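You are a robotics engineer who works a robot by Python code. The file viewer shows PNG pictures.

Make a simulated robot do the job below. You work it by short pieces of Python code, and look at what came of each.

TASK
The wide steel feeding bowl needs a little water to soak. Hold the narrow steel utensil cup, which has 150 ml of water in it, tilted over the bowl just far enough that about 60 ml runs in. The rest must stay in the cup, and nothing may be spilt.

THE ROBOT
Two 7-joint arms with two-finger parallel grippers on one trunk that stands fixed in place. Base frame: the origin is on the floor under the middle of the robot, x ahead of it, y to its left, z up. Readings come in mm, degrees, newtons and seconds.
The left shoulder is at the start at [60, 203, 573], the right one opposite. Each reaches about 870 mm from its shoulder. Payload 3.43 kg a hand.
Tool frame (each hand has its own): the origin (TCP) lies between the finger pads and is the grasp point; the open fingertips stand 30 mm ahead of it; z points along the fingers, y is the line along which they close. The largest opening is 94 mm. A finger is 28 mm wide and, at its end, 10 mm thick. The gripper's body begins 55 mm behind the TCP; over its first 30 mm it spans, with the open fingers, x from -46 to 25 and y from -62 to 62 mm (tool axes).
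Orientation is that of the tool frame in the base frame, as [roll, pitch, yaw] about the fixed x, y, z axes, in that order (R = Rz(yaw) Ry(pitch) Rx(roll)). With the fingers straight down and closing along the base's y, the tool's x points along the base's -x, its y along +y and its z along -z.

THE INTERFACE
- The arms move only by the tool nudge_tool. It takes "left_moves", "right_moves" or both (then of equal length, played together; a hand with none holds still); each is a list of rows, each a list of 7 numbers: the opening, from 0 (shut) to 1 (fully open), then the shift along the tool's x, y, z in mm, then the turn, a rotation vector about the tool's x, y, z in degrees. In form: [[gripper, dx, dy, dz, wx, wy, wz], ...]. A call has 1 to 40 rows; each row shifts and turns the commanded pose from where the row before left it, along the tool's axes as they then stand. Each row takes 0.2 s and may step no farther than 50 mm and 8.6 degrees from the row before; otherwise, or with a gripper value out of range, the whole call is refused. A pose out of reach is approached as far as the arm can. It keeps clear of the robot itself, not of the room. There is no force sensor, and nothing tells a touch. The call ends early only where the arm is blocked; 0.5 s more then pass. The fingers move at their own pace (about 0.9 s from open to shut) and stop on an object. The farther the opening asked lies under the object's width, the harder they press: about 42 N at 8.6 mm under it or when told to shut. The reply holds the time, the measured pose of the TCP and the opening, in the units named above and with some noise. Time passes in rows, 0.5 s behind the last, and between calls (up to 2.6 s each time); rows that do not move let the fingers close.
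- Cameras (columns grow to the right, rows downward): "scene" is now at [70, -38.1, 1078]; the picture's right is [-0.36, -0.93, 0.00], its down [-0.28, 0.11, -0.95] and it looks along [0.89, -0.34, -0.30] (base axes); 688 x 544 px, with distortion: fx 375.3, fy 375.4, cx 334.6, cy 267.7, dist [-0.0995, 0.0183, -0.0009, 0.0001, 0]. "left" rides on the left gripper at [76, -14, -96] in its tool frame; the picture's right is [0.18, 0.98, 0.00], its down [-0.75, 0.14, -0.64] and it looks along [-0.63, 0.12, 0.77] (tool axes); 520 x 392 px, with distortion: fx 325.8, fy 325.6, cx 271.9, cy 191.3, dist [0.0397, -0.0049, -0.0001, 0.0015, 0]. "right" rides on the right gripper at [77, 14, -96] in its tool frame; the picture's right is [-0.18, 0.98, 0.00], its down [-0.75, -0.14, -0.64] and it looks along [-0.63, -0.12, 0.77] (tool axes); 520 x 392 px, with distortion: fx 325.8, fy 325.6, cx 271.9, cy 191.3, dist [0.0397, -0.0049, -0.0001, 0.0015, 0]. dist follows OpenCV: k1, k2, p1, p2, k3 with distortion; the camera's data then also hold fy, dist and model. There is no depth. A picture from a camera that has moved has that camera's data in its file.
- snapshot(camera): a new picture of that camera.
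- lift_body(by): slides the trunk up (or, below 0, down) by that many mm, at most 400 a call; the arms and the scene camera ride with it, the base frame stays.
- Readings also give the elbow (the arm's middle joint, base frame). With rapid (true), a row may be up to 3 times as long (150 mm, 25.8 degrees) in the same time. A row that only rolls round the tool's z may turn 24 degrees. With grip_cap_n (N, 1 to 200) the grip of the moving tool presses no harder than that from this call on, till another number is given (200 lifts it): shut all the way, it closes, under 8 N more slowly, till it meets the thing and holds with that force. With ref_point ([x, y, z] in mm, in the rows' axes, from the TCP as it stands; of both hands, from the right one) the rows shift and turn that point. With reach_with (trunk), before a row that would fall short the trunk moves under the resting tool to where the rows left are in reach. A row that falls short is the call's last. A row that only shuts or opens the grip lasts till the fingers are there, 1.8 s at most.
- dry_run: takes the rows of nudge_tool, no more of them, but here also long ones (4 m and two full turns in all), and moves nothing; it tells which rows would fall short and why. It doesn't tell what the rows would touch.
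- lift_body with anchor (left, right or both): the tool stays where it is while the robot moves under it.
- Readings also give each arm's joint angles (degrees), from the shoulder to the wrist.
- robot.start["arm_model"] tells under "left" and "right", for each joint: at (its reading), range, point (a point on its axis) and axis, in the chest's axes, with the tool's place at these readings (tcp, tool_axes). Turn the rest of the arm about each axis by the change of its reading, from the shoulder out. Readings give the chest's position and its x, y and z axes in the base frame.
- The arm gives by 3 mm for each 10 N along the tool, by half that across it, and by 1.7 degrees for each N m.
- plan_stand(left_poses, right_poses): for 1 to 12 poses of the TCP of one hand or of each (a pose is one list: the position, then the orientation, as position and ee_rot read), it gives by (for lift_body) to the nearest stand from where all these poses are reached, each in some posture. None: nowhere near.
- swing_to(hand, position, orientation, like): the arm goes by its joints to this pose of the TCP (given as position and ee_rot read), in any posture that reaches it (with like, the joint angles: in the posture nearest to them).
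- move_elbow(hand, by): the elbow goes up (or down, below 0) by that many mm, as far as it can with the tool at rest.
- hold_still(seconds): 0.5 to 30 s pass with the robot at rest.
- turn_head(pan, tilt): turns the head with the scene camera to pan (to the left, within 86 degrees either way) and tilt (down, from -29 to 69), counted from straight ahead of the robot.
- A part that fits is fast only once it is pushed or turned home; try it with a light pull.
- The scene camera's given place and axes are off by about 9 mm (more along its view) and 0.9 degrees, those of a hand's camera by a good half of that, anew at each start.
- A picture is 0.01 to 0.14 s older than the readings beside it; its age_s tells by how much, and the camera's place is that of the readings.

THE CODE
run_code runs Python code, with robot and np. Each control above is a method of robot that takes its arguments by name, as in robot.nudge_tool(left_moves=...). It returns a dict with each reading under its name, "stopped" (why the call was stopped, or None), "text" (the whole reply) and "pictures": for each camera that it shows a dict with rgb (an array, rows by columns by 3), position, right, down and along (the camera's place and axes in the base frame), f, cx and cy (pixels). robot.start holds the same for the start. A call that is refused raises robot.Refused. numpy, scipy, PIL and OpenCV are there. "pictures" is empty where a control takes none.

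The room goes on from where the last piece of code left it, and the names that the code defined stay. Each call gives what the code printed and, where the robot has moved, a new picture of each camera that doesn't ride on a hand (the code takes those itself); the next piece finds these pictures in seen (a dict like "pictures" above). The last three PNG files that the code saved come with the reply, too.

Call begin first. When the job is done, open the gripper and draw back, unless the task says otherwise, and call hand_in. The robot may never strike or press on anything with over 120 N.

Request:
begin()

```text
The code runs in /workdir/runs/start0.
time: 0.0
left_position: [425.7, 203.1, 857.0]
left_ee_rot: [179.9, 0.0, -180.0]
left_finger_gap: 93.9
left_joint angles: [-28.0, 12.7, -4.4, 59.2, -19.2, 115.2, 16.5]
left_elbow: [155.9, 267.5, 896.5]
right_position: [185.5, -460.4, 856.3]
right_ee_rot: [180.0, 0.0, 180.0]
right_finger_gap: 93.8
right_joint angles: [71.3, -23.6, 16.7, 75.4, -5.1, 110.7, -57.5]
right_elbow: [36.3, -217.3, 917.0]
trunk travel left (down, up): [-128.0, 122.0]
chest position: [1.2, 0.7, 571.6]
chest axes: [[1.0, 0.0, -0.0013], [0.0, 1.0, 0.0003], [0.0013, -0.0003, 1.0]]
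head pan, tilt: [-20.9, 17.3]
at 0 s; pictures: scene
```

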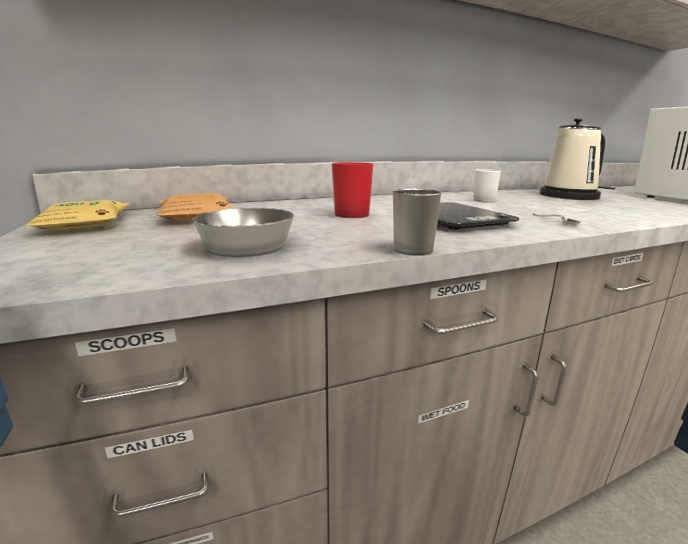

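```python
import json
s=robot.start
for k,v in s.items():
    if k=='pictures':
        for c,p in v.items(): print(c,{a:b for a,b in p.items() if a!='rgb'})
    else: print(k,v)
from PIL import Image
im=Image.fromarray(s['pictures']['scene']['rgb'])
im.crop((170,130,560,290)).resize((1560,640),Image.LANCZOS).save('a.png')
```

```text
stopped None
text time: 0.0
left_position: [425.7, 203.1, 857.0]
left_ee_rot: [179.9, 0.0, -180.0]
left_finger_gap: 93.9
left_joint angles: [-28.0, 12.7, -4.4, 59.2, -19.2, 115.2, 16.5]
left_elbow: [155.9, 267.5, 896.5]
right_position: [185.5, -460.4, 856.3]
right_ee_rot: [180.0, 0.0, 180.0]
right_finger_gap: 93.8
right_joint angles: [71.3, -23.6, 16.7, 75.4, -5.1, 110.7, -57.5]
right_elbow: [36.3, -217.3, 917.0]
trunk travel left (down, up): [-128.0, 122.0]
chest position: [1.2, 0.7, 571.6]
chest axes: [[1.0, 0.0, -0.0013], [0.0, 1.0, 0.0003], [0.0013, -0.0003, 1.0]]
head pan, tilt: [-20.9, 17.3]
time 0.0
left_position [425.7, 203.1, 857.0]
left_ee_rot [179.9, 0.0, -180.0]
left_finger_gap 93.9
left_joint angles [-28.0, 12.7, -4.4, 59.2, -19.2, 115.2, 16.5]
left_elbow [155.9, 267.5, 896.5]
right_position [185.5, -460.4, 856.3]
right_ee_rot [180.0, 0.0, 180.0]
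right_finger_gap 93.8
right_joint angles [71.3, -23.6, 16.7, 75.4, -5.1, 110.7, -57.5]
right_elbow [36.3, -217.3, 917.0]
trunk travel left (down, up) [-128.0, 122.0]
chest position [1.2, 0.7, 571.6]
chest axes [[1.0, 0.0, -0.0013], [0.0, 1.0, 0.0003], [0.0013, -0.0003, 1.0]]
head pan, tilt [-20.9, 17.3]
scene {'position': array([  70. ,  -38.1, 1078. ]), 'right': array([-3.568e-01, -9.342e-01,  2.000e-04]), 'down': array([-0.2783,  0.1061, -0.9546]), 'along': array([ 0.8918, -0.3406, -0.2979]), 'f': 375.3, 'cx': 334.6, 'cy': 267.7, 'fy': 375.4, 'dist': array([-0.0995,  0.0183, -0.0009,  0.0001,  0.    ]), 'model': 'radial', 'age_s': 0.093}
right {'position': array([ 108.7, -445.1,  953.5]), 'right': array([ 1.838e-01,  9.830e-01, -4.000e-04]), 'down': array([ 0.7537, -0.1407,  0.642 ]), 'along': array([ 0.631 , -0.1183, -0.7667]), 'f': 325.8, 'cx': 271.9, 'cy': 191.3, 'fy': 325.6, 'dist': array([ 0.0397, -0.0049, -0.0001,  0.0015,  0.    ]), 'model': 'radial', 'age_s': 0.114}
left {'position': array([348.1, 187.5, 954.4]), 'right': array([-0.1851,  0.9827,  0.0019]), 'down': array([0.7534, 0.1407, 0.6422]), 'along': array([ 0.6309,  0.1203, -0.7665]), 'f': 325.8, 'cx': 271.9, 'cy': 191.3, 'fy': 325.6, 'dist': array([ 0.0397, -0.0049, -0.0001,  0.0015,  0.    ]), 'model': 'radial', 'age_s': 0.096}
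arm_model {'left': {'at': [-28.03, 12.66, -4.42, 59.18, -19.25, 115.18, 16.46], 'range': [[-129.0, 129.0], [-84.0, 118.0], [-147.0, 147.0], [2.0, 147.0], [-164.0, 164.0], [-115.0, 115.0], [-172.0, 172.0]], 'point': [[59.4, 147.5, -151.0], [59.2, 203.0, 1.1], [79.0, 227.5, 99.1], [157.9, 268.7, 325.2], [235.1, 258.4, 399.7], [421.9, 203.2, 491.8], [422.0, 203.2, 421.7]], 'axis': [[-0.0013, 0.3432, 0.9393], [0.4704, 0.8291, -0.3023], [-0.1922, -0.2381, -0.952], [0.4025, 0.8656, -0.2978], [-0.8671, 0.2562, -0.4272], [0.2833, 0.959, 0.0003], [-0.002, 0.0003, 1.0]], 'slides': [False, False, False, False, False, False, False], 'tcp': [422.3, 203.1, 286.7], 'tool_axes': [[-1.0, -0.0001, -0.002], [-0.0001, 1.0, -0.0003], [0.002, -0.0003, -1.0]]}, 'right': {'at': [71.31, -23.62, 16.66, 75.41, -5.06, 110.67, -57.49], 'range': [[-129.0, 129.0], [-84.0, 118.0], [-147.0, 147.0], [2.0, 147.0], [-164.0, 164.0], [-115.0, 115.0], [-172.0, 172.0]], 'point': [[59.4, -147.2, -150.9], [59.2, -202.6, 1.2], [45.9, -198.2, 103.2], [34.9, -218.1, 345.1], [76.1, -289.0, 415.1], [184.3, -458.9, 491.3], [184.4, -459.0, 421.3]], 'axis': [[0.0013, 0.3426, -0.9395], [0.9471, 0.3011, 0.1111], [-0.1297, 0.0427, 0.9906], [0.8232, 0.5616, 0.0836], [0.5022, -0.7889, 0.3541], [0.8434, 0.5374, 0.0012], [0.0016, -0.0003, -1.0]], 'slides': [False, False, False, False, False, False, False], 'tcp': [184.6, -459.0, 286.3], 'tool_axes': [[-1.0, 0.0001, -0.0016], [0.0001, 1.0, -0.0003], [0.0016, -0.0003, -1.0]]}}
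at 0 s; pictures: a.png
```

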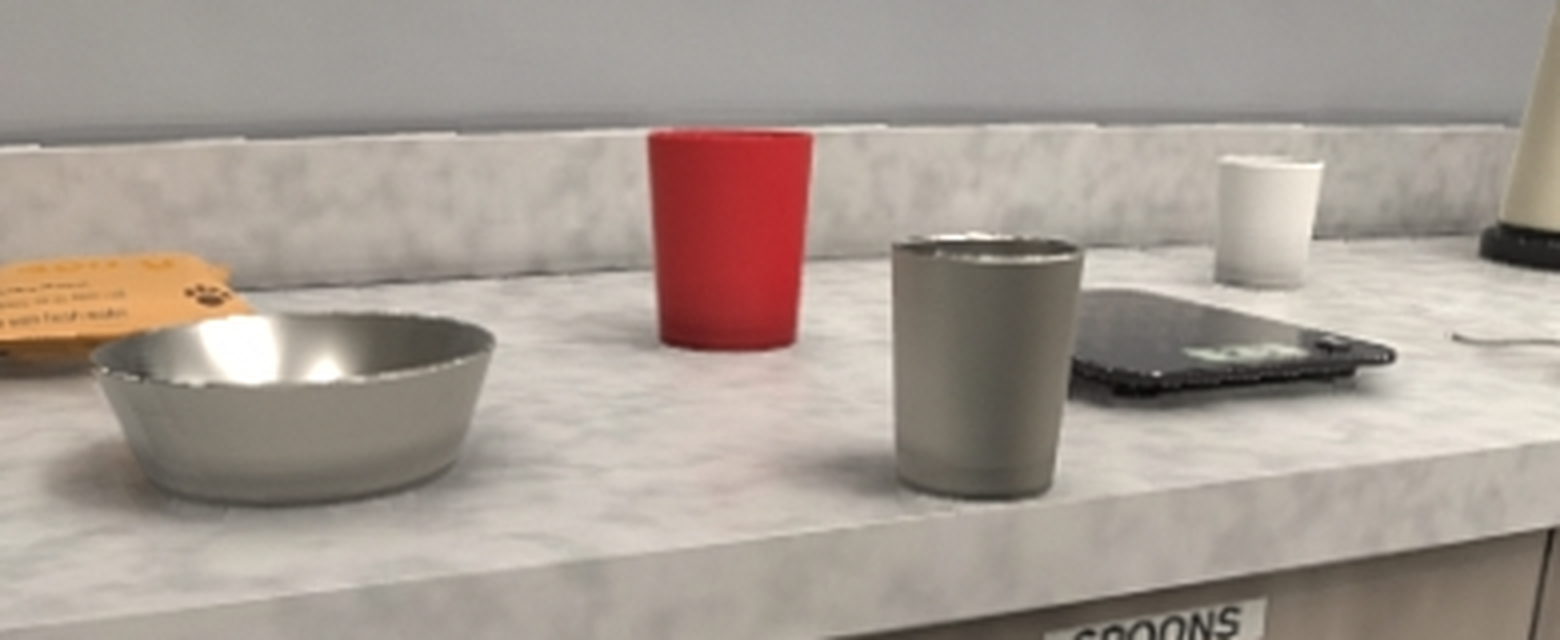

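```python
import cv2
from scipy.spatial.transform import Rotation as Rot
from PIL import Image, ImageDraw
def K(p): return np.array([[p['f'],0,p['cx']],[0,p.get('fy',p['f']),p['cy']],[0,0,1.]])
def Rc(p):
    M=np.array([p['right'],p['down'],p['along']],float).T
    u,_,vt=np.linalg.svd(M); return u@vt
def ray(p,u,v):
    xy=cv2.undistortPoints(np.array([[[u,v]]],float),K(p),np.array(p['dist'],float))[0,0]
    d=Rc(p)@np.array([xy[0],xy[1],1.]); return d/np.linalg.norm(d)
def proj(p,P):
    P=np.atleast_2d(np.array(P,float))
    Q=(P-np.array(p['position']))@Rc(p)
    uv,_=cv2.projectPoints(Q,np.zeros(3),np.zeros(3),K(p),np.array(p['dist'],float))
    return uv[:,0]
def onz(p,u,v,z):
    d=ray(p,u,v); o=np.array(p['position']); return o+d*(z-o[2])/d[2]
def tri(obs):
    A=np.zeros((3,3));b=np.zeros(3)
    for p,u,v in obs:
        d=ray(p,u,v);M=np.eye(3)-np.outer(d,d);A+=M;b+=M@np.array(p['position'])
    return np.linalg.solve(A,b)
def crop(p,box,s,name):
    im=Image.fromarray(p['rgb'] if isinstance(p,dict) else p).crop(box)
    im=im.resize((int(im.width*s),int(im.height*s)),Image.BICUBIC); im.save(name)
def show(r):
    print({k:v for k,v in r.items() if k not in('text','pictures')})
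S0=robot.start['pictures']['scene']
r=robot.lift_body(by=120); show(r)
r=robot.snapshot(camera='scene'); S1=r['pictures']['scene']; print({a:b for a,b in S1.items() if a!='rgb'})
crop(S1,(170,170,560,370),4,'a.png')
L=robot.snapshot(camera='left')['pictures']['left'];Image.fromarray(L['rgb']).save('l.png')
Rr=robot.snapshot(camera='right')['pictures']['right'];Image.fromarray(Rr['rgb']).save('r.png')
```

```text
{'stopped': None, 'time': 1.9, 'left_position': [424.7, 203.0, 976.1], 'left_ee_rot': [179.8, -0.1, -180.0], 'left_finger_gap': 93.9, 'left_joint angles': [-28.0, 12.7, -4.5, 59.2, -19.2, 115.2, 16.4], 'left_elbow': [158.2, 270.6, 1016.9], 'right_position': [187.7, -459.3, 976.0], 'right_ee_rot': [179.9, 0.0, 180.0], 'right_finger_gap': 93.8, 'right_joint angles': [71.4, -23.5, 16.8, 75.3, -5.1, 110.8, -57.5], 'right_elbow': [33.8, -217.0, 1036.1], 'trunk travel left (down, up)': [-248.0, 2.0], 'chest position': [1.2, -0.2, 690.6], 'chest axes': [[1.0, 0.0, -0.0014], [0.0, 1.0, 0.0004], [0.0014, -0.0004, 1.0]], 'head pan, tilt': [-20.9, 17.3]}
{'position': array([  70.3,  -38.2, 1197.3]), 'right': array([-3.568e-01, -9.342e-01,  1.000e-04]), 'down': array([-0.2784,  0.1062, -0.9546]), 'along': array([ 0.8917, -0.3407, -0.2979]), 'f': 375.3, 'cx': 334.6, 'cy': 267.7, 'fy': 375.4, 'dist': array([-0.0995,  0.0183, -0.0009,  0.0001,  0.    ]), 'model': 'radial', 'age_s': 0.096}
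at 2 s; pictures: scene, a.png, l.png, r.png
```

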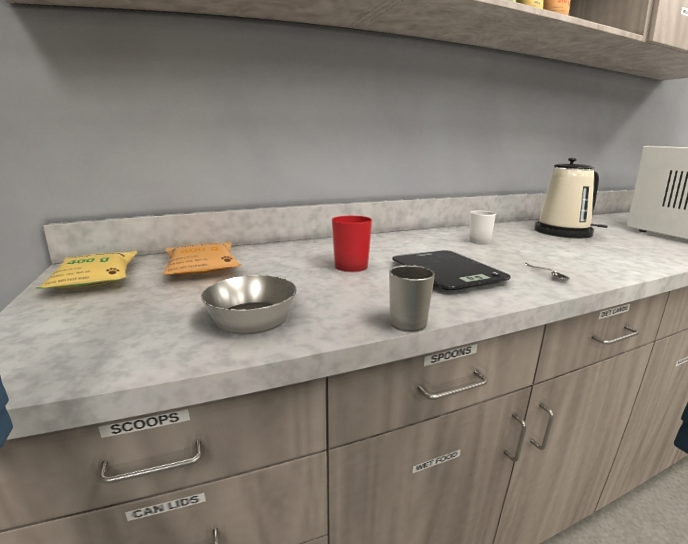

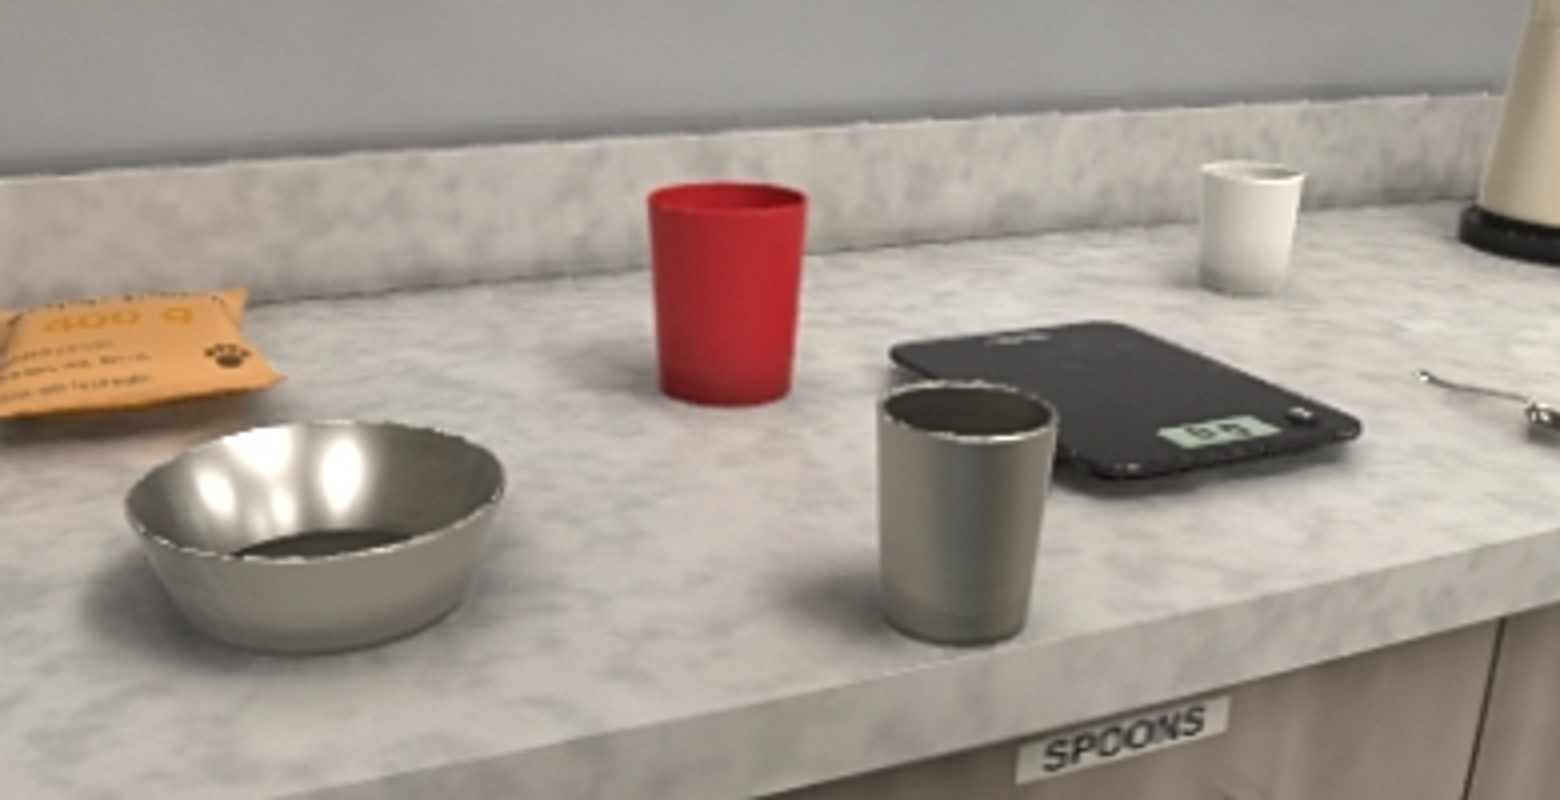

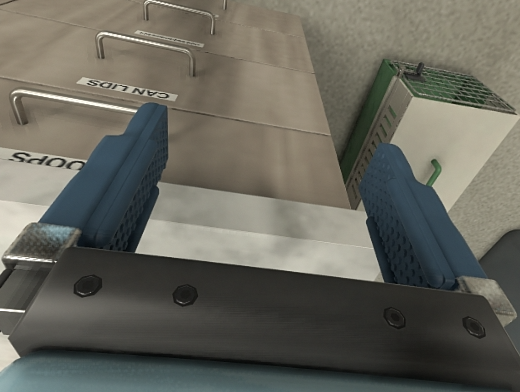

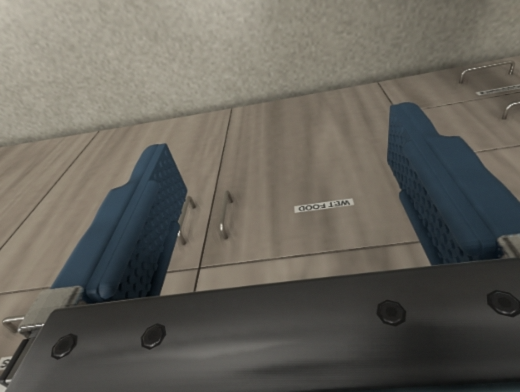

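```python
def c0(x,y): return (S0,170+x/4-.5,130+y/4-.5)
def c1(x,y): return (S1,170+x/4-.5,170+y/4-.5)
for n,a,b in [('cupL',(892,245),(877,405)),('cupR',(1084,252),(1058,418)),('bowlL',(90,358),(124,505)),('bowlR',(497,340),(508,478)),('scale corner',(1392,355),(1358,425)),('redL',(648,135),(648,198)),('redR',(815,137),(808,200)),('cupbot',(973,497),(955,643)),('bowlbot',(300,506),(320,653))]:
    print(n,tri([c0(*a),c1(*b)]).round(1))
print(tri([(S0,326,298),(S1,327,377)]))
for z in (900,910,920):
  print(z,[onz(S1,u,v,z).round() for u,v in [(10,407),(327,351),(680,268)]])
```

```text
cupL [ 543.9 -306.9 1024.5]
cupR [ 506.9 -362.6 1024.1]
bowlL [641.6 -34.9 985.7]
bowlR [ 615.7 -181.1  986.7]
scale corner [ 610.8 -629.1  956.4]
redL [ 837.  -323.9 1054. ]
redR [ 804.2 -405.7 1053.3]
cupbot [ 505.9 -323.   939.8]
bowlbot [586.6 -99.4 937.7]
[ 496.40087677 -189.31905018  895.73813729]
900 [array([554., 216., 900.]), array([ 557., -212.,  900.]), array([  600., -1305.,   900.])]
910 [array([537., 207., 910.]), array([ 541., -206.,  910.]), array([  582., -1262.,   910.])]
920 [array([521., 199., 920.]), array([ 524., -200.,  920.]), array([  564., -1219.,   920.])]
at 2 s; pictures: none, as the robot has not moved
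```

```python
def RR(e): return Rot.from_euler('xyz',e,degrees=True).as_matrix()
def EE(R): return Rot.from_matrix(R).as_euler('xyz',degrees=True)
def ori(yaw,down,roll=0):
    # tool z at heading yaw, pitched down; camera (tool x) on top
    B=np.array([[0,0,1],[0,-1,0],[1,0,0.]]).T
    return Rot.from_euler('z',yaw,degrees=True).as_matrix()@Rot.from_euler('y',down,degrees=True).as_matrix()@B@Rot.from_euler('z',roll,degrees=True).as_matrix()
state={}
def upd(r):
    state.update({k:v for k,v in r.items() if k not in('text','pictures')}); return r
upd(r)
def pose(h='right'): return np.array(state[h+'_position'],float),RR(state[h+'_ee_rot'])
def brief(h='right'):
    p,R=pose(h); z=R[:,2]
    print(h,'t',state['time'],'p',p,'yaw %.1f down %.1f yz %.1f'%(np.degrees(np.arctan2(z[1],z[0])),np.degrees(np.arcsin(-z[2])),np.degrees(np.arcsin(R[2,1]))),'gap',state[h+'_finger_gap'],'q',state[h+'_joint angles'],'elb',state[h+'_elbow'],'stopped',state['stopped'])
def rows_from(poses,g):
    out=[]
    for (p0,R0),(p1,R1) in zip(poses[:-1],poses[1:]):
        out.append([g,*map(float,R0.T@(p1-p0)),*map(float,Rot.from_matrix(R0.T@R1).as_rotvec(degrees=True))])
    return out
def interp(p0,R0,p1,R1,n,smooth=True):
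    rv=Rot.from_matrix(R0.T@R1).as_rotvec()
    t=np.linspace(0,1,n+1)
    if smooth: t=(1-np.cos(np.pi*t))/2
    return [(p0+(np.array(p1)-p0)*s,R0@Rot.from_rotvec(rv*s).as_matrix()) for s in t]
for z in (938,958):
  print(z,[onz(*c1(x,y),z).round() for x,y in [(885,350),(1105,318),(1368,425),(1105,478),(1220,432),(1300,413)]])
def P(p,R): return [*map(float,p),*map(float,EE(R))]
for nm,pp in [('grasp',P((527,-335,995),ori(0,10))),('grasp30',P((527,-335,995),ori(30,10))),('pour',P((590,-125,1030),ori(20,75))),('pour45',P((600,-140,1030),ori(45,75))),('scale',P((700,-560,1015),ori(-20,10)))]:
    print(nm,robot.plan_stand(right_poses=[pp]))
```

```text
938 [array([ 881., -502.,  938.]), array([ 899., -687.,  938.]), array([ 650., -679.,  938.]), array([ 636., -490.,  938.]), array([ 671., -592.,  938.]), array([ 681., -659.,  938.])]
958 [array([ 818., -466.,  958.]), array([ 835., -637.,  958.]), array([ 606., -630.,  958.]), array([ 592., -455.,  958.]), array([ 625., -550.,  958.]), array([ 634., -611.,  958.])]
grasp {'stopped': None, 'text': 'by: 0.0', 'by': 0.0, 'pictures': {}}
grasp30 {'stopped': None, 'text': 'by: 0.0', 'by': 0.0, 'pictures': {}}
pour {'stopped': None, 'text': 'by: None', 'by': None, 'pictures': {}}
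pour45 {'stopped': None, 'text': 'by: None', 'by': None, 'pictures': {}}
scale {'stopped': None, 'text': 'by: None', 'by': None, 'pictures': {}}
at 2 s; pictures: scene
```

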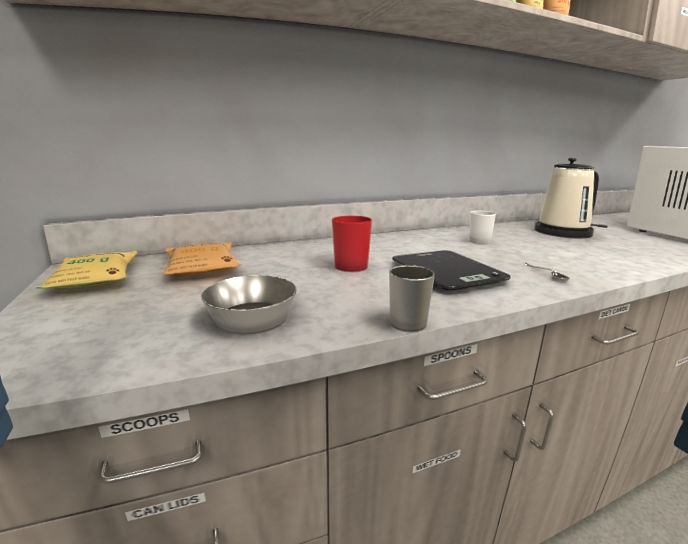

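```python
from scipy.optimize import least_squares
AM=robot.start['arm_model']
def fk(q,h='right',pts=False):
    m=AM[h]; R=np.eye(3); t=np.zeros(3); J=[]
    for a,p,d in zip(m['axis'],m['point'],np.array(q)-m['at']):
        a=np.array(a);p=np.array(p)
        J.append(R@p+t)
        Ri=Rot.from_rotvec(a/np.linalg.norm(a)*np.radians(d)).as_matrix()
        t=R@(p-Ri@p)+t; R=R@Ri
    C=np.array(state['chest axes']).T; c=np.array(state['chest position'])
    p=C@(R@np.array(m['tcp'])+t)+c; Rt=C@R@np.array(m['tool_axes']).T
    if pts: return p,Rt,np.array([C@j+c for j in J])
    return p,Rt
def ik(p,R,q0,h='right',w=0.01,mar=2):
    rg=np.array(AM[h]['range']); lo=rg[:,0]+mar; hi=rg[:,1]-mar
    q0=np.clip(q0,lo+.01,hi-.01)
    def f(q):
        a,B=fk(q,h); return np.r_[a-p,3*Rot.from_matrix(R.T@B).as_rotvec(degrees=True),w*(q-q0)]
    s=least_squares(f,q0,bounds=(lo,hi),max_nfev=60)
    return s.x,np.linalg.norm(s.fun[:6])
q0=np.array(state['right_joint angles'])
print(fk(q0,pts=True))
qg,e=ik(np.array([527,-335,995.]),ori(0,10),np.array([30,0,0,70,0,30,100.]));print(qg.round(),e,fk(qg,pts=True)[2].round())
for yaw in (0,20,45,70,90):
  for dn in (45,60,70):
    d=np.array([np.cos(np.radians(yaw)),np.sin(np.radians(yaw)),0])
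    p=np.array([629,-108,1035.])-d*55
    q,e=ik(p,ori(yaw,dn),qg); print(yaw,dn,q.round(),round(e,1),fk(q,pts=True)[2][3].round())
for p in [(700,-560,1015),(680,-520,1015),(660,-500,1015)]:
  for dn in (0,10):
    q,e=ik(np.array(p,float),ori(-25,dn),qg); print(p,dn,q.round(),round(e,1),fk(q,pts=True)[2][3].round())
```

```text
Traceback (most recent call last):
  File "code5", line 22, in <module>
    q0=np.array(state['right_joint angles'])
                ~~~~~^^^^^^^^^^^^^^^^^^^^^^
KeyError: 'right_joint angles'
at 2 s; pictures: none, as the robot has not moved
```

```python
upd(robot.hold_still(seconds=0.5)); brief()
q0=np.array(state['right_joint angles'])
print(fk(q0,pts=True))
qg,e=ik(np.array([527,-335,995.]),ori(0,10),np.array([30,0,0,70,0,30,100.]));print(qg.round(),e,fk(qg,pts=True)[2].round())
for yaw in (0,20,45,70,90):
  for dn in (45,60,70):
    d=np.array([np.cos(np.radians(yaw)),np.sin(np.radians(yaw)),0])
    p=np.array([629,-108,1035.])-d*55
    q,e=ik(p,ori(yaw,dn),qg); print(yaw,dn,q.round(),round(e,1),fk(q,pts=True)[2][3].round())
for p in [(700,-560,1015),(680,-520,1015),(660,-500,1015)]:
  for dn in (0,10):
    q,e=ik(np.array(p,float),ori(-25,dn),qg); print(p,dn,q.round(),round(e,1),fk(q,pts=True)[2][3].round())
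```

```text
right t 2.4 p [ 187.7 -459.3  976.3] yaw 90.0 down 90.0 yz 0.0 gap 93.8 q [71.4, -23.5, 16.8, 75.2, -5.1, 110.8, -57.5] elb [37.7, -219.0, 1035.9] stopped None
(array([ 186.42104797, -459.44600871,  976.92167177]), array([[-1.00000165e+00, -7.00091504e-04, -6.79761881e-04],
       [-6.99307800e-04,  9.99999835e-01,  3.17670658e-04],
       [ 6.79569462e-04,  3.17986058e-04, -1.00000197e+00]]), array([[  60.30383   , -147.23964   ,  539.5639    ],
       [  60.30165605, -202.70049551,  691.64199435],
       [  47.25872218, -198.52745596,  793.6848149 ],
       [  36.90390319, -218.94109354, 1035.57071651],
       [  78.20139193, -289.73899072, 1105.6167084 ],
       [ 186.58838211, -459.47261089, 1181.92203528],
       [ 186.52884817, -459.52938143, 1111.92187601]]))
[ 21. -16.  14. 107.  30.   8. 133.] 0.0029630783594943354 [[  60. -147.  540.]
 [  60. -203.  692.]
 [  34. -228.  788.]
 [   9. -292. 1021.]
 [ 112. -313. 1048.]
 [ 325. -335. 1031.]
 [ 394. -335. 1018.]]
0 45 [ -71.   47. -104.   55.   42.   76.  170.] 0.0 [172. -78. 993.]
0 60 [127. -54.  60.  34.  68. 103. 170.] 12.6 [245. -97. 963.]
0 70 [127. -52.  67.  33.  61. 105. 170.] 34.2 [ 243. -104.  967.]
20 45 [-51.  20. -40.  55.   0.  69. 170.] 0.0 [ 169. -218. 1019.]
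20 60 [-31.  39. -26.  13.   2. 104. 170.] 4.6 [ 276. -182.  960.]
20 70 [-31.  40. -26.  13.   0. 108. 170.] 26.4 [ 278. -178.  958.]
45 45 [-13.  26.   6.  36.   1.  85. 148.] 0.0 [ 237. -259.  982.]
45 60 [-14.  39.  41.  13. -41. 106. 152.] 19.8 [ 285. -212.  953.]
45 70 [-16.  40.  43.  13. -49. 110. 152.] 38.4 [ 285. -202.  954.]
70 45 [ -5.  40.  27.  13.  -2. 101. 129.] 27.6 [ 302. -251.  933.]
70 60 [ -9.  39.  31.  13. -20. 105. 129.] 48.2 [ 296. -232.  942.]
70 70 [-13.  40.  33.  13. -32. 108. 127.] 60.9 [ 293. -218.  946.]
90 45 [ -2.  42.  25.  13.   9. 103. 114.] 63.7 [ 313. -260.  919.]
90 60 [ -7.  41.  29.  13. -13. 106. 111.] 76.7 [ 304. -240.  933.]
90 70 [-10.  41.  35.  13. -31. 108. 109.] 83.4 [ 299. -224.  940.]
(700, -560, 1015) 0 [ 34.  26.  30.  55.  91. -14.  55.] 0.0 [ 218. -384.  940.]
(700, -560, 1015) 10 [  3.  29. -29.  43.   6.  22. 170.] 0.0 [ 253. -326.  949.]
(680, -520, 1015) 0 [10. 17. -5. 68. 71. -9. 91.] 0.0 [ 192. -337.  981.]
(680, -520, 1015) 10 [-20.  25. -55.  59.  22.  16. 161.] 0.1 [ 226. -280.  984.]
(660, -500, 1015) 0 [ 12.  12.   1.  76.  62. -13.  99.] 0.0 [ 166. -336.  992.]
(660, -500, 1015) 10 [ 30.  15.  27.  68. 107. -24.  46.] 0.0 [ 172. -356.  980.]
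at 2 s; pictures: scene
```

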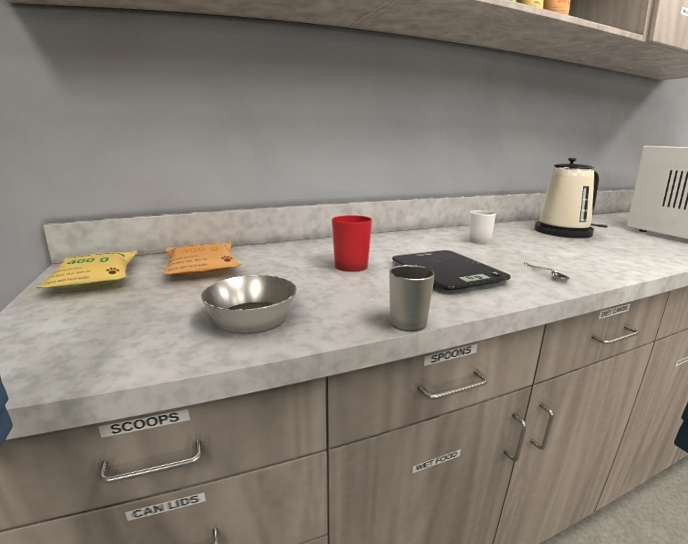

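```python
pt=np.array([360,-370,1090.]); Rt=ori(0,15)
q,e=ik(pt,Rt,np.array([30,-20,20,100,30,20,120.]));print(q.round(),e,fk(q,pts=True)[2].round())
for s in np.linspace(0,1,6):
    print(fk(q0+(q-q0)*s)[0].round())
```

```text
[ 34. -36.   9.  97.  31.  46. 136.] 0.0016235053688589327 [[  60. -147.  540.]
 [  60. -203.  692.]
 [  10. -200.  782.]
 [ -79. -211. 1007.]
 [ -12. -263. 1074.]
 [ 162. -370. 1143.]
 [ 230. -370. 1125.]]
[ 186. -459.  977.]
[ 238. -453.  979.]
[ 286. -437.  994.]
[ 325. -414. 1020.]
[ 350. -390. 1054.]
[ 360. -370. 1090.]
at 2 s; pictures: none, as the robot has not moved
```

```python
upd(robot.swing_to(hand='right',position=list(map(float,pt)),orientation=list(map(float,EE(Rt))),like=list(map(float,q)))); brief()
def snap(c,name=None,s=2):
    p=robot.snapshot(camera=c)['pictures'][c]
    if name: crop(p,(0,0,p['rgb'].shape[1],p['rgb'].shape[0]),s,name)
    return p
H1=snap('right','r.png')
```

```text
right t 6.8 p [ 360.4 -370.7 1090.8] yaw -0.0 down 14.9 yz 0.1 gap 93.8 q [34.7, -36.1, 8.8, 97.2, 32.8, 46.4, 135.0] elb [-80.8, -204.3, 1009.3] stopped None
at 7 s; pictures: scene, r.png
```

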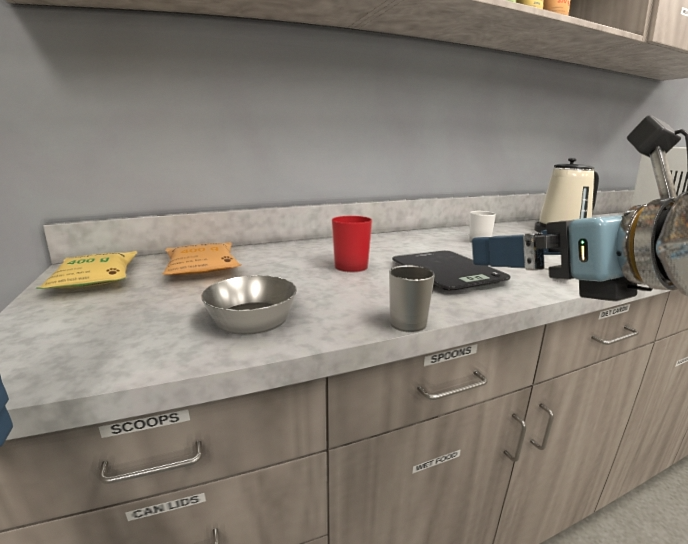

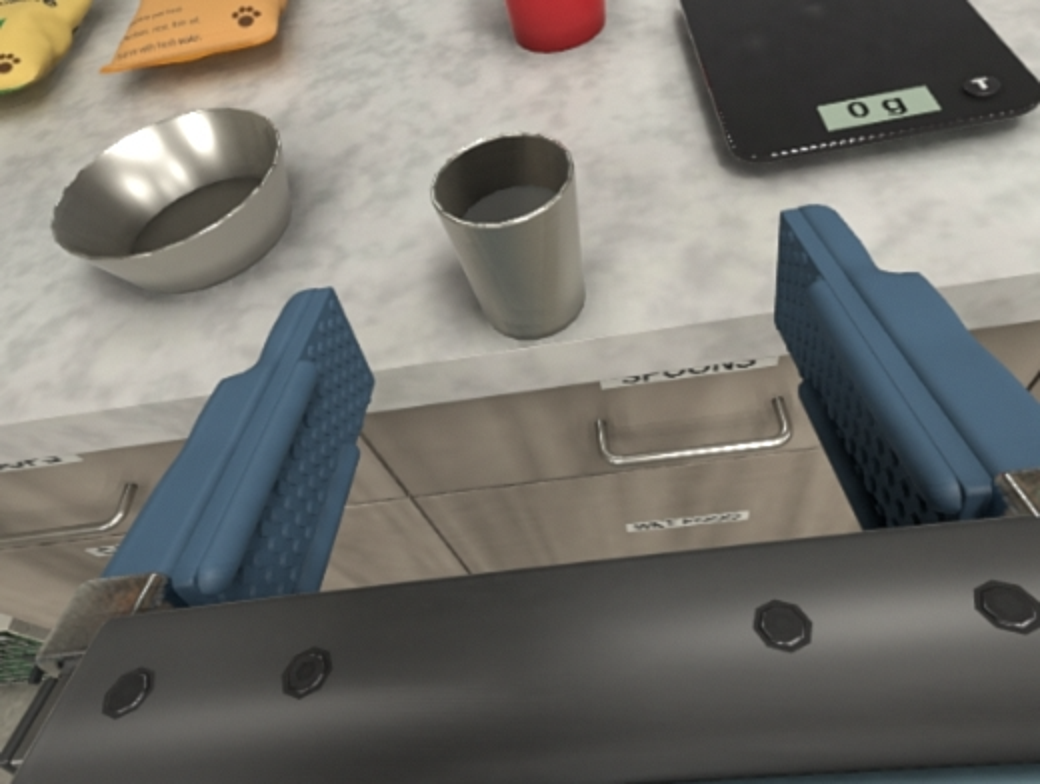

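```python
def goto(p,R,g,h='right',v=100,w=20,dry=False,**kw):
    p0,R0=pose(h); p=np.array(p,float)
    d=np.linalg.norm(p-p0); a=np.degrees(Rot.from_matrix(R0.T@R).magnitude())
    n=int(min(40,max(3,np.ceil(max(d/v,a/w)*1.57/0.2))))
    rows=rows_from(interp(p0,R0,p,R,n),g)
    if dry: return robot.dry_run(**{h+'_moves':rows})['text']
    r=upd(robot.nudge_tool(**{h+'_moves':rows},**kw)); brief(h); return r
goto((430,-335,1060),ori(0,5),1); H2=snap('right','r1.png')
goto((500,-335,1090),ori(0,25),1); H3=snap('right','r2.png')
goto((540,-335,1095),ori(0,40),1); H4=snap('right','r3.png')
```

```text
right t 8.7 p [ 428.6 -333.6 1059.2] yaw -0.1 down 5.1 yz -0.3 gap 93.8 q [25.2, -32.1, 13.0, 110.1, 41.7, 19.2, 126.1] elb [-72.5, -242.3, 1006.6] stopped None
right t 10.6 p [ 501.2 -334.6 1089.4] yaw -0.0 down 25.2 yz 0.0 gap 93.8 q [62.8, -18.1, 46.9, 76.5, 16.8, 48.8, 155.7] elb [47.3, -236.0, 1036.0] stopped None
right t 12.3 p [ 540.2 -335.3 1095.5] yaw -0.0 down 40.1 yz 0.0 gap 93.8 q [126.1, -16.8, 106.7, 44.8, 12.1, 76.0, 162.9] elb [153.8, -250.1, 1022.7] stopped None
at 12 s; pictures: scene, r1.png, r2.png, r3.png
```

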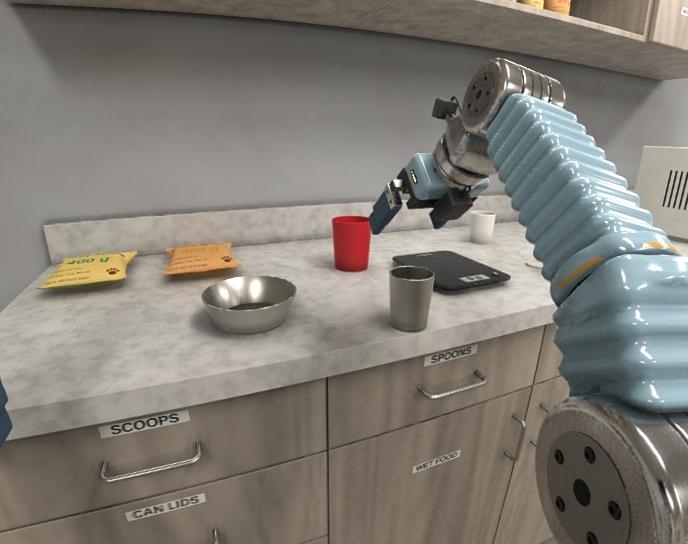

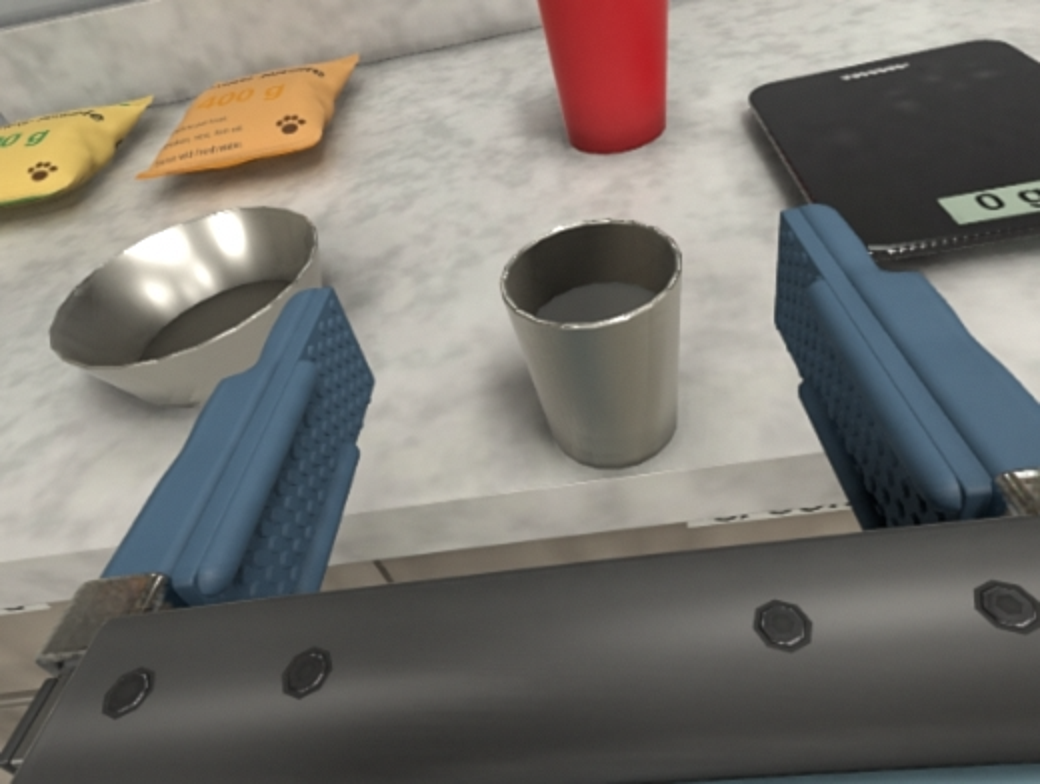

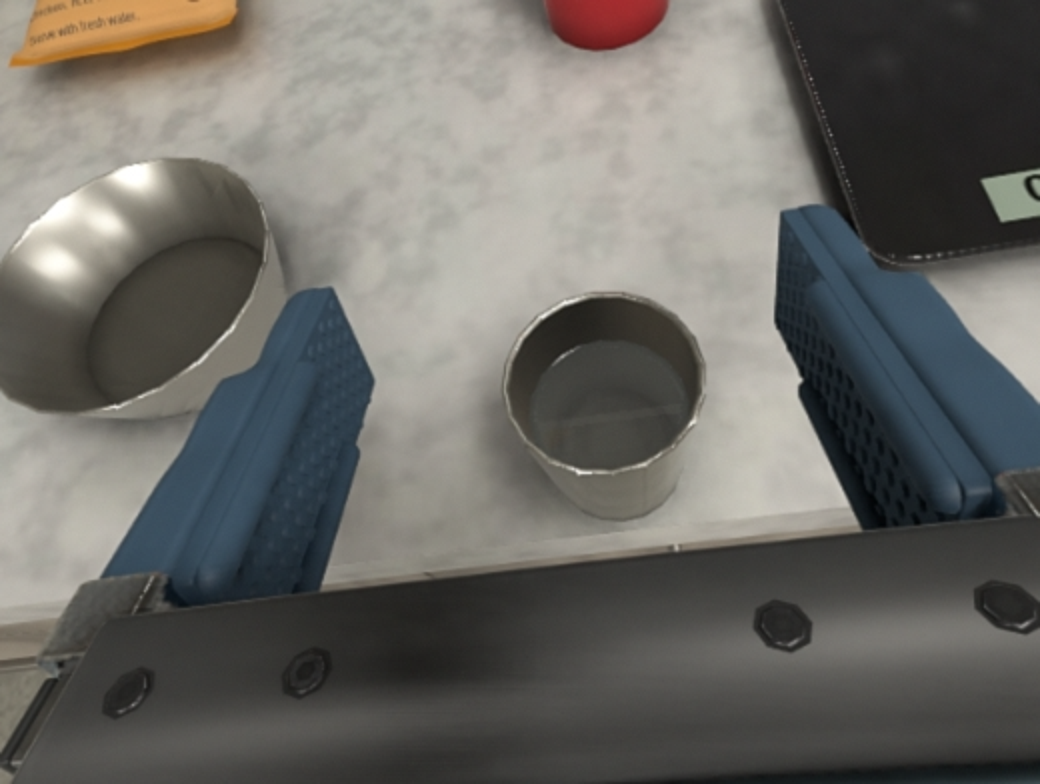

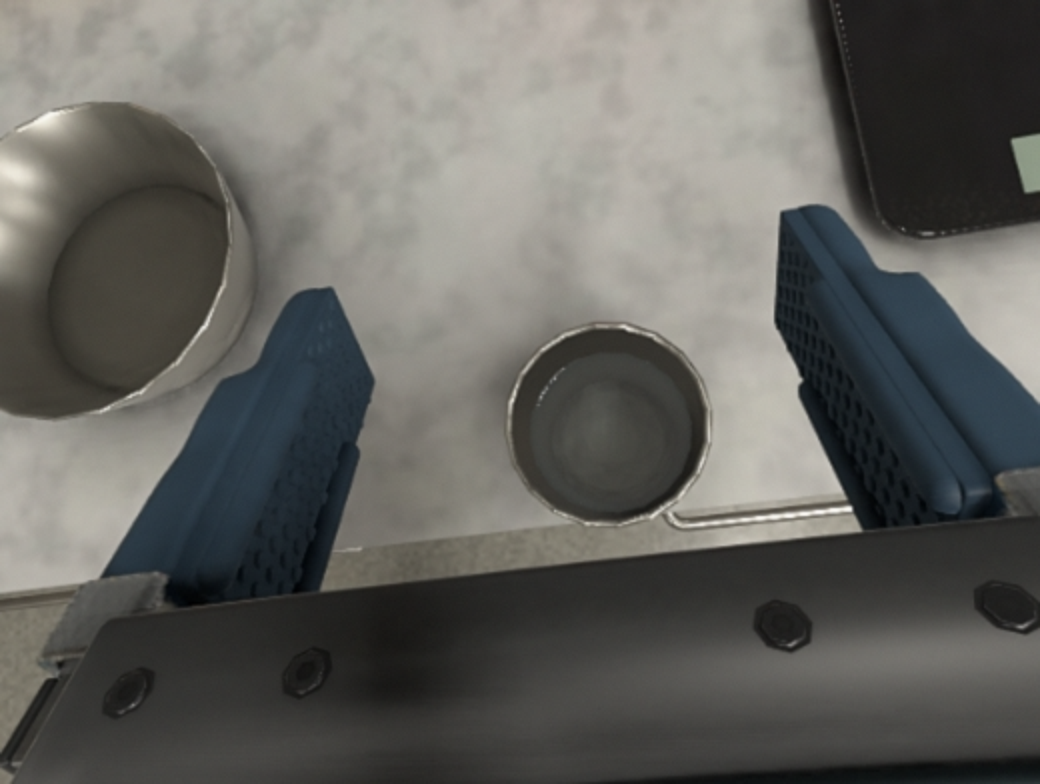

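```python
def px(p,pts,s=2): return [(p,x/s-.5+.5/s*0,y/s-.5+.5/s*0) for x,y in pts]
rim=px(H1,[(432,195),(445,163),(480,141),(525,133),(560,142),(575,166),(565,192),(535,216),(490,228),(450,220)])+\
 px(H2,[(502,285),(515,255),(555,229),(610,219),(660,229),(682,258),(672,288),(630,318),(575,329),(525,317)])+\
 px(H3,[(503,385),(520,335),(560,301),(610,292),(665,308),(697,345),(706,385),(690,430),(645,466),(600,475),(550,463),(517,428)])+\
 px(H4,[(506,425),(522,370),(560,334),(605,322),(660,335),(698,372),(712,420),(700,470),(660,513),(605,526),(555,512),(520,475)])
def circfit(obs,x0,fix=None):
    def f(x):
        return [np.linalg.norm(onz(p,u,v,x[2])[:2]-x[:2])-x[3] for p,u,v in obs]
    s=least_squares(f,x0); return s.x.round(1),np.std(s.fun).round(2)
print('rim',circfit(rim,[527,-335,1024,33]))
bot=px(H1,[(495,328),(525,338),(560,331),(583,308)])+px(H2,[(560,450),(585,464),(615,467),(650,458),(674,432)])+px(H3,[(590,513),(620,520),(655,510),(675,490)])
print('bot',circfit(bot,[527,-335,938,27]))
wat=px(H1,[(470,208),(495,191),(525,185),(550,190)])+px(H2,[(540,309),(570,288),(605,281),(650,291)])+px(H3,[(530,400),(545,366),(575,346),(610,340),(655,353),(682,385)])+px(H4,[(530,430),(543,390),(575,360),(610,352),(655,364),(685,398),(692,430),(680,475),(545,480)])
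print('water',circfit(wat,[527,-335,995,29]))
brim=px(H1,[(53,220),(75,180),(130,135),(215,108),(265,117),(282,148),(262,185),(200,233),(120,258),(70,250)])+px(H2,[(49,335),(70,295),(140,240),(240,207),(300,214),(318,240),(295,280),(200,343),(110,366),(65,360)])+px(H3,[(0,262),(60,203),(170,157),(230,170),(268,225),(255,290),(190,370),(110,408),(40,411)])+px(H4,[(30,122),(100,101),(170,120),(222,180),(230,250),(205,330),(130,398),(50,418)])
print('bowl',circfit(brim,[629,-108,986,74]))
bb=px(H3,[(88,350),(110,295),(160,250),(215,237),(250,247)])+px(H4,[(48,300),(70,235),(120,194),(170,185),(215,202),(70,365),(110,388)])+px(H2,[(150,345),(200,302),(260,281)])
print('bowlbot',circfit(bb,[629,-108,945,54]))
print('scale',tri(px(H1,[(745,160)])+px(H2,[(880,254)])+px(H3,[(890,262)])+px(H4,[(908,235)])), tri(px(H1,[(818,105)])+px(H2,[(938,197)])+px(H3,[(982,179)])+px(H4,[(1011,139)])))
crop(H4,(240,150,370,280),7,'a.png');crop(H2,(240,100,360,245),7,'b.png')
```

```text
rim (array([ 539.3, -342.1, 1001.5,   33.7]), np.float64(0.75))
bot (array([ 541.3, -341.4,  917. ,   30.2]), np.float64(0.74))
water (array([ 538.7, -341.5,  973.2,   30.1]), np.float64(0.84))
bowl (array([ 650. , -114.2,  963.9,   74.1]), np.float64(0.99))
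bowlbot (array([ 651.8, -110.5,  916.5,   56.3]), np.float64(0.73))
scale [ 607.84136328 -474.72612473  933.1146309 ] [ 641.68861135 -520.06429295  935.95616199]
at 12 s; pictures: a.png, b.png
```

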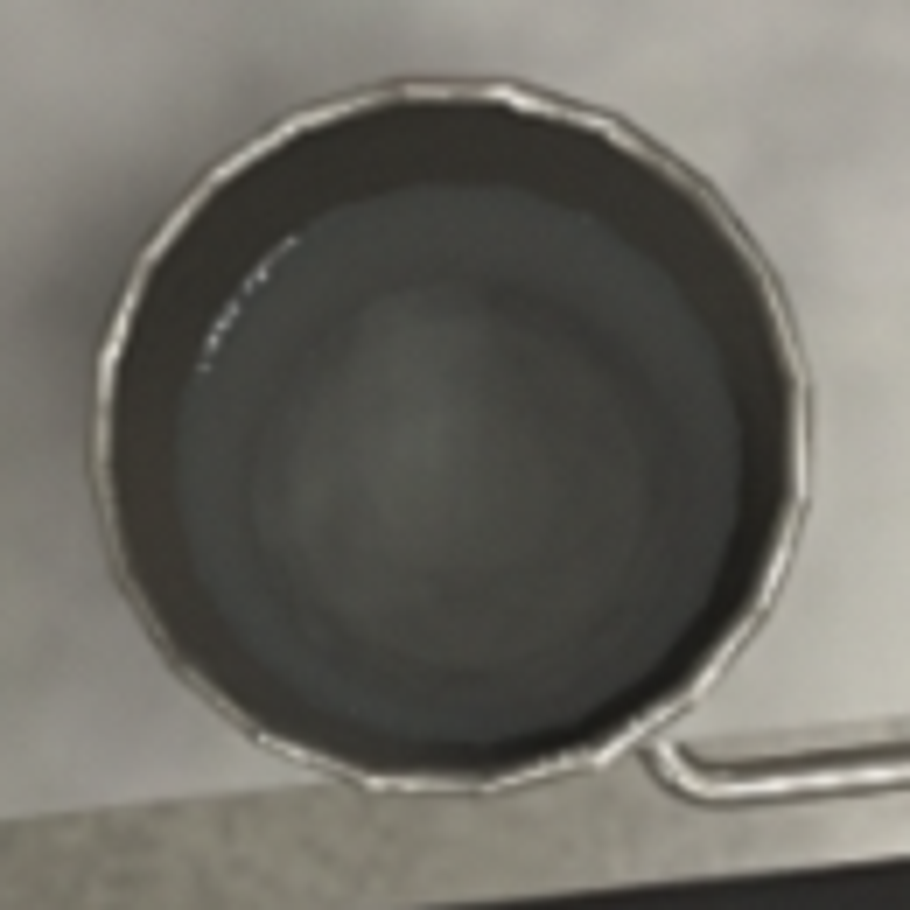

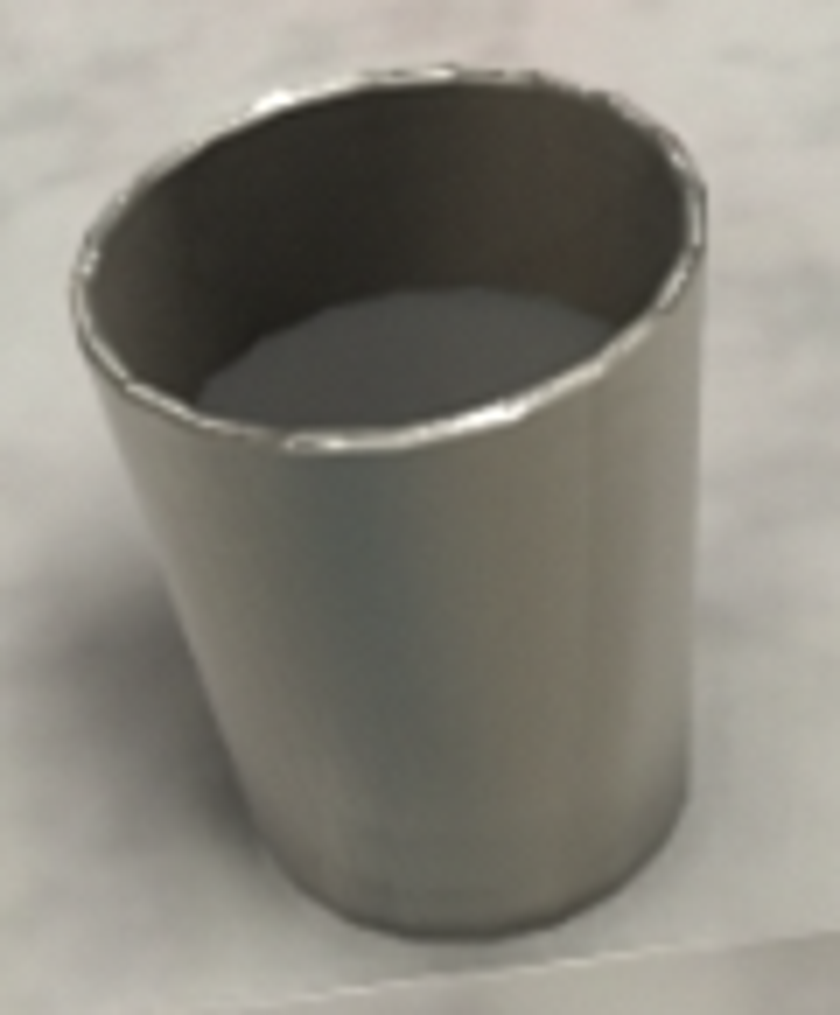

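```python
p,R=pose()
for x in (14,-14):
  for y in (-47,47):
    W=p+R@np.array([x,y,30.]); print(x,y,(proj(H4,W)[0]+.5)*2, proj(seen['scene'],W)[0])
print(R.T@(H4['position']-p))
S2=seen['scene']; print({a:b for a,b in S2.items() if a!='rgb'})
crop(S2,(350,140,500,260),7,'a.png')
```

```text
14 -47 [323.92412058 261.59889534] [371.02864975 227.96379354]
14 47 [761.46031104 186.19075957] [423.70040201 224.04119096]
-14 -47 [369.15872555 360.46676499] [376.00964238 244.44036631]
-14 47 [757.70459822 301.72461729] [429.24230242 239.48379302]
[ 75.65529086  14.1        -97.6980909 ]
{'position': array([  71. ,  -37.9, 1198.4]), 'right': array([-3.569e-01, -9.342e-01,  6.000e-04]), 'down': array([-0.279 ,  0.106 , -0.9544]), 'along': array([ 0.8915, -0.3408, -0.2985]), 'f': 375.3, 'cx': 334.6, 'cy': 267.7, 'fy': 375.4, 'dist': array([-0.0995,  0.0183, -0.0009,  0.0001,  0.    ]), 'model': 'radial', 'age_s': 0.088}
at 12 s; pictures: a.png
```

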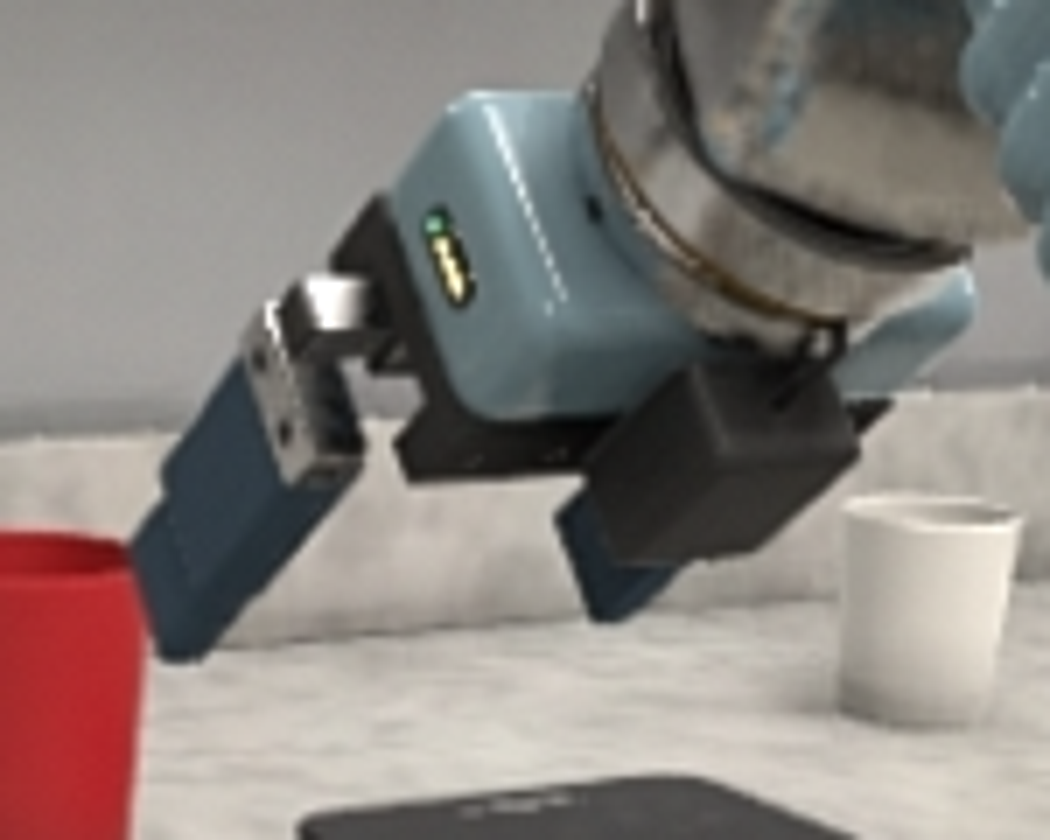

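```python
def corr(p,d):
    q=dict(p); R=Rc(p); q['position']=np.array(p['position'])+R@d[:3]
    R2=R@Rot.from_rotvec(np.radians(d[3:6])).as_matrix()
    q['right'],q['down'],q['along']=R2.T; return q
p4,R4=pose()
camt=R4.T@(H4['position']-p4)
fing=[((14,-47,30),(331,289)),((14,47,30),(782,211)),((-14,-47,30),(374,380)),((-14,47,30),(775,325))]
sf=[(S2,p4+R4@np.array([14,47,30.]),(428.8,213)),(S2,p4+R4@np.array([-14,47,30.]),(434.3,228.3)),(S2,p4+R4@np.array([-14,-47,30.]),(378.5,233.7))]
srim=[c1(877,405),c1(1058,418),c1(960,381),c1(975,443),c1(910,388),c1(1030,436),c0(892,245),c0(1084,252)]
sbot=[c1(955,643),c1(900,630),c1(1010,635),c0(973,497)]
sbr=[c1(124,505),c1(508,478),c1(330,420),c1(300,560),c1(200,443),c1(440,530),c1(170,545),c1(460,437)]
th=np.radians(np.arange(0,360,2.))
def cres(obs,c,dh,ds):
    out=[];cache={}
    C=np.c_[c[0]+c[3]*np.cos(th),c[1]+c[3]*np.sin(th),np.full(len(th),c[2])]
    for p,u,v in obs:
        if id(p) not in cache:
            cache[id(p)]=proj(corr(p,ds if p['f']>350 else dh),C)
        U=cache[id(p)]; i=np.argmin(((U-[u,v])**2).sum(1)); t=U[(i+1)%len(U)]-U[i-1]; t/=np.linalg.norm(t)
        e=np.array([u,v])-U[i]; out.append(t[0]*e[1]-t[1]*e[0])
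    return out
def F(x):
    dh,ds=x[:6],x[6:12]; cx,cy,zr,rr,zb,rb,zw,rw,bx,by,bz,br,bbz,bbr=x[12:]
    r=cres(rim+srim,(cx,cy,zr,rr),dh,ds)+cres(bot+sbot,(cx,cy,zb,rb),dh,ds)+cres(wat,(cx,cy,zw,rw),dh,ds)+cres(brim+sbr,(bx,by,bz,br),dh,ds)+cres(bb,(bx,by,bbz,bbr),dh,ds)
    Hc=corr(H4,dh)
    for t,uv in fing: r+=list((proj(Hc,p4+R4@np.array(t,float))[0]-(np.array(uv)/2-.5))/2)
    for p,W,uv in sf: r+=list((proj(corr(p,ds),W)[0]-uv)/1)
    r+=list(dh/[3,3,4,.4,.4,.4])+list(ds/[5,5,8,.6,.6,.6])
    return np.array(r)
x0=np.r_[np.zeros(12),539,-342,1005,33.5,920,29,976,30,650,-114,967,74,922,56]
sol=least_squares(F,x0,diff_step=None,x_scale=1.0); X=sol.x; print(X.round(1),np.std(sol.fun)); print(sol.fun[-26:].round(1))
DH,DS=X[:6],X[6:12]
```

```text
[-3.2000e+00 -4.7000e+00  1.8000e+00  1.0000e-01  3.0000e-01 -3.0000e-01
  3.7000e+00  1.1100e+01  2.9300e+01 -2.0000e-01 -4.0000e-01 -5.0000e-01
  5.4420e+02 -3.4040e+02  1.0044e+03  3.3400e+01  9.1110e+02  2.5300e+01
  9.7590e+02  2.9600e+01  6.5210e+02 -1.1550e+02  9.6690e+02  7.3400e+01
  9.2320e+02  5.4700e+01] 1.1528095345638634
[ 0.6 -1.8 -1.  -0.2  0.8 -0.  -0.9 -0.2  0.3  1.2  0.6  2.   0.2  0.7
 -1.1 -1.6  0.5  0.3  0.7 -0.8  0.7  2.2  3.7 -0.3 -0.7 -0.9]
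at 12 s; pictures: none, as the robot has not moved
```

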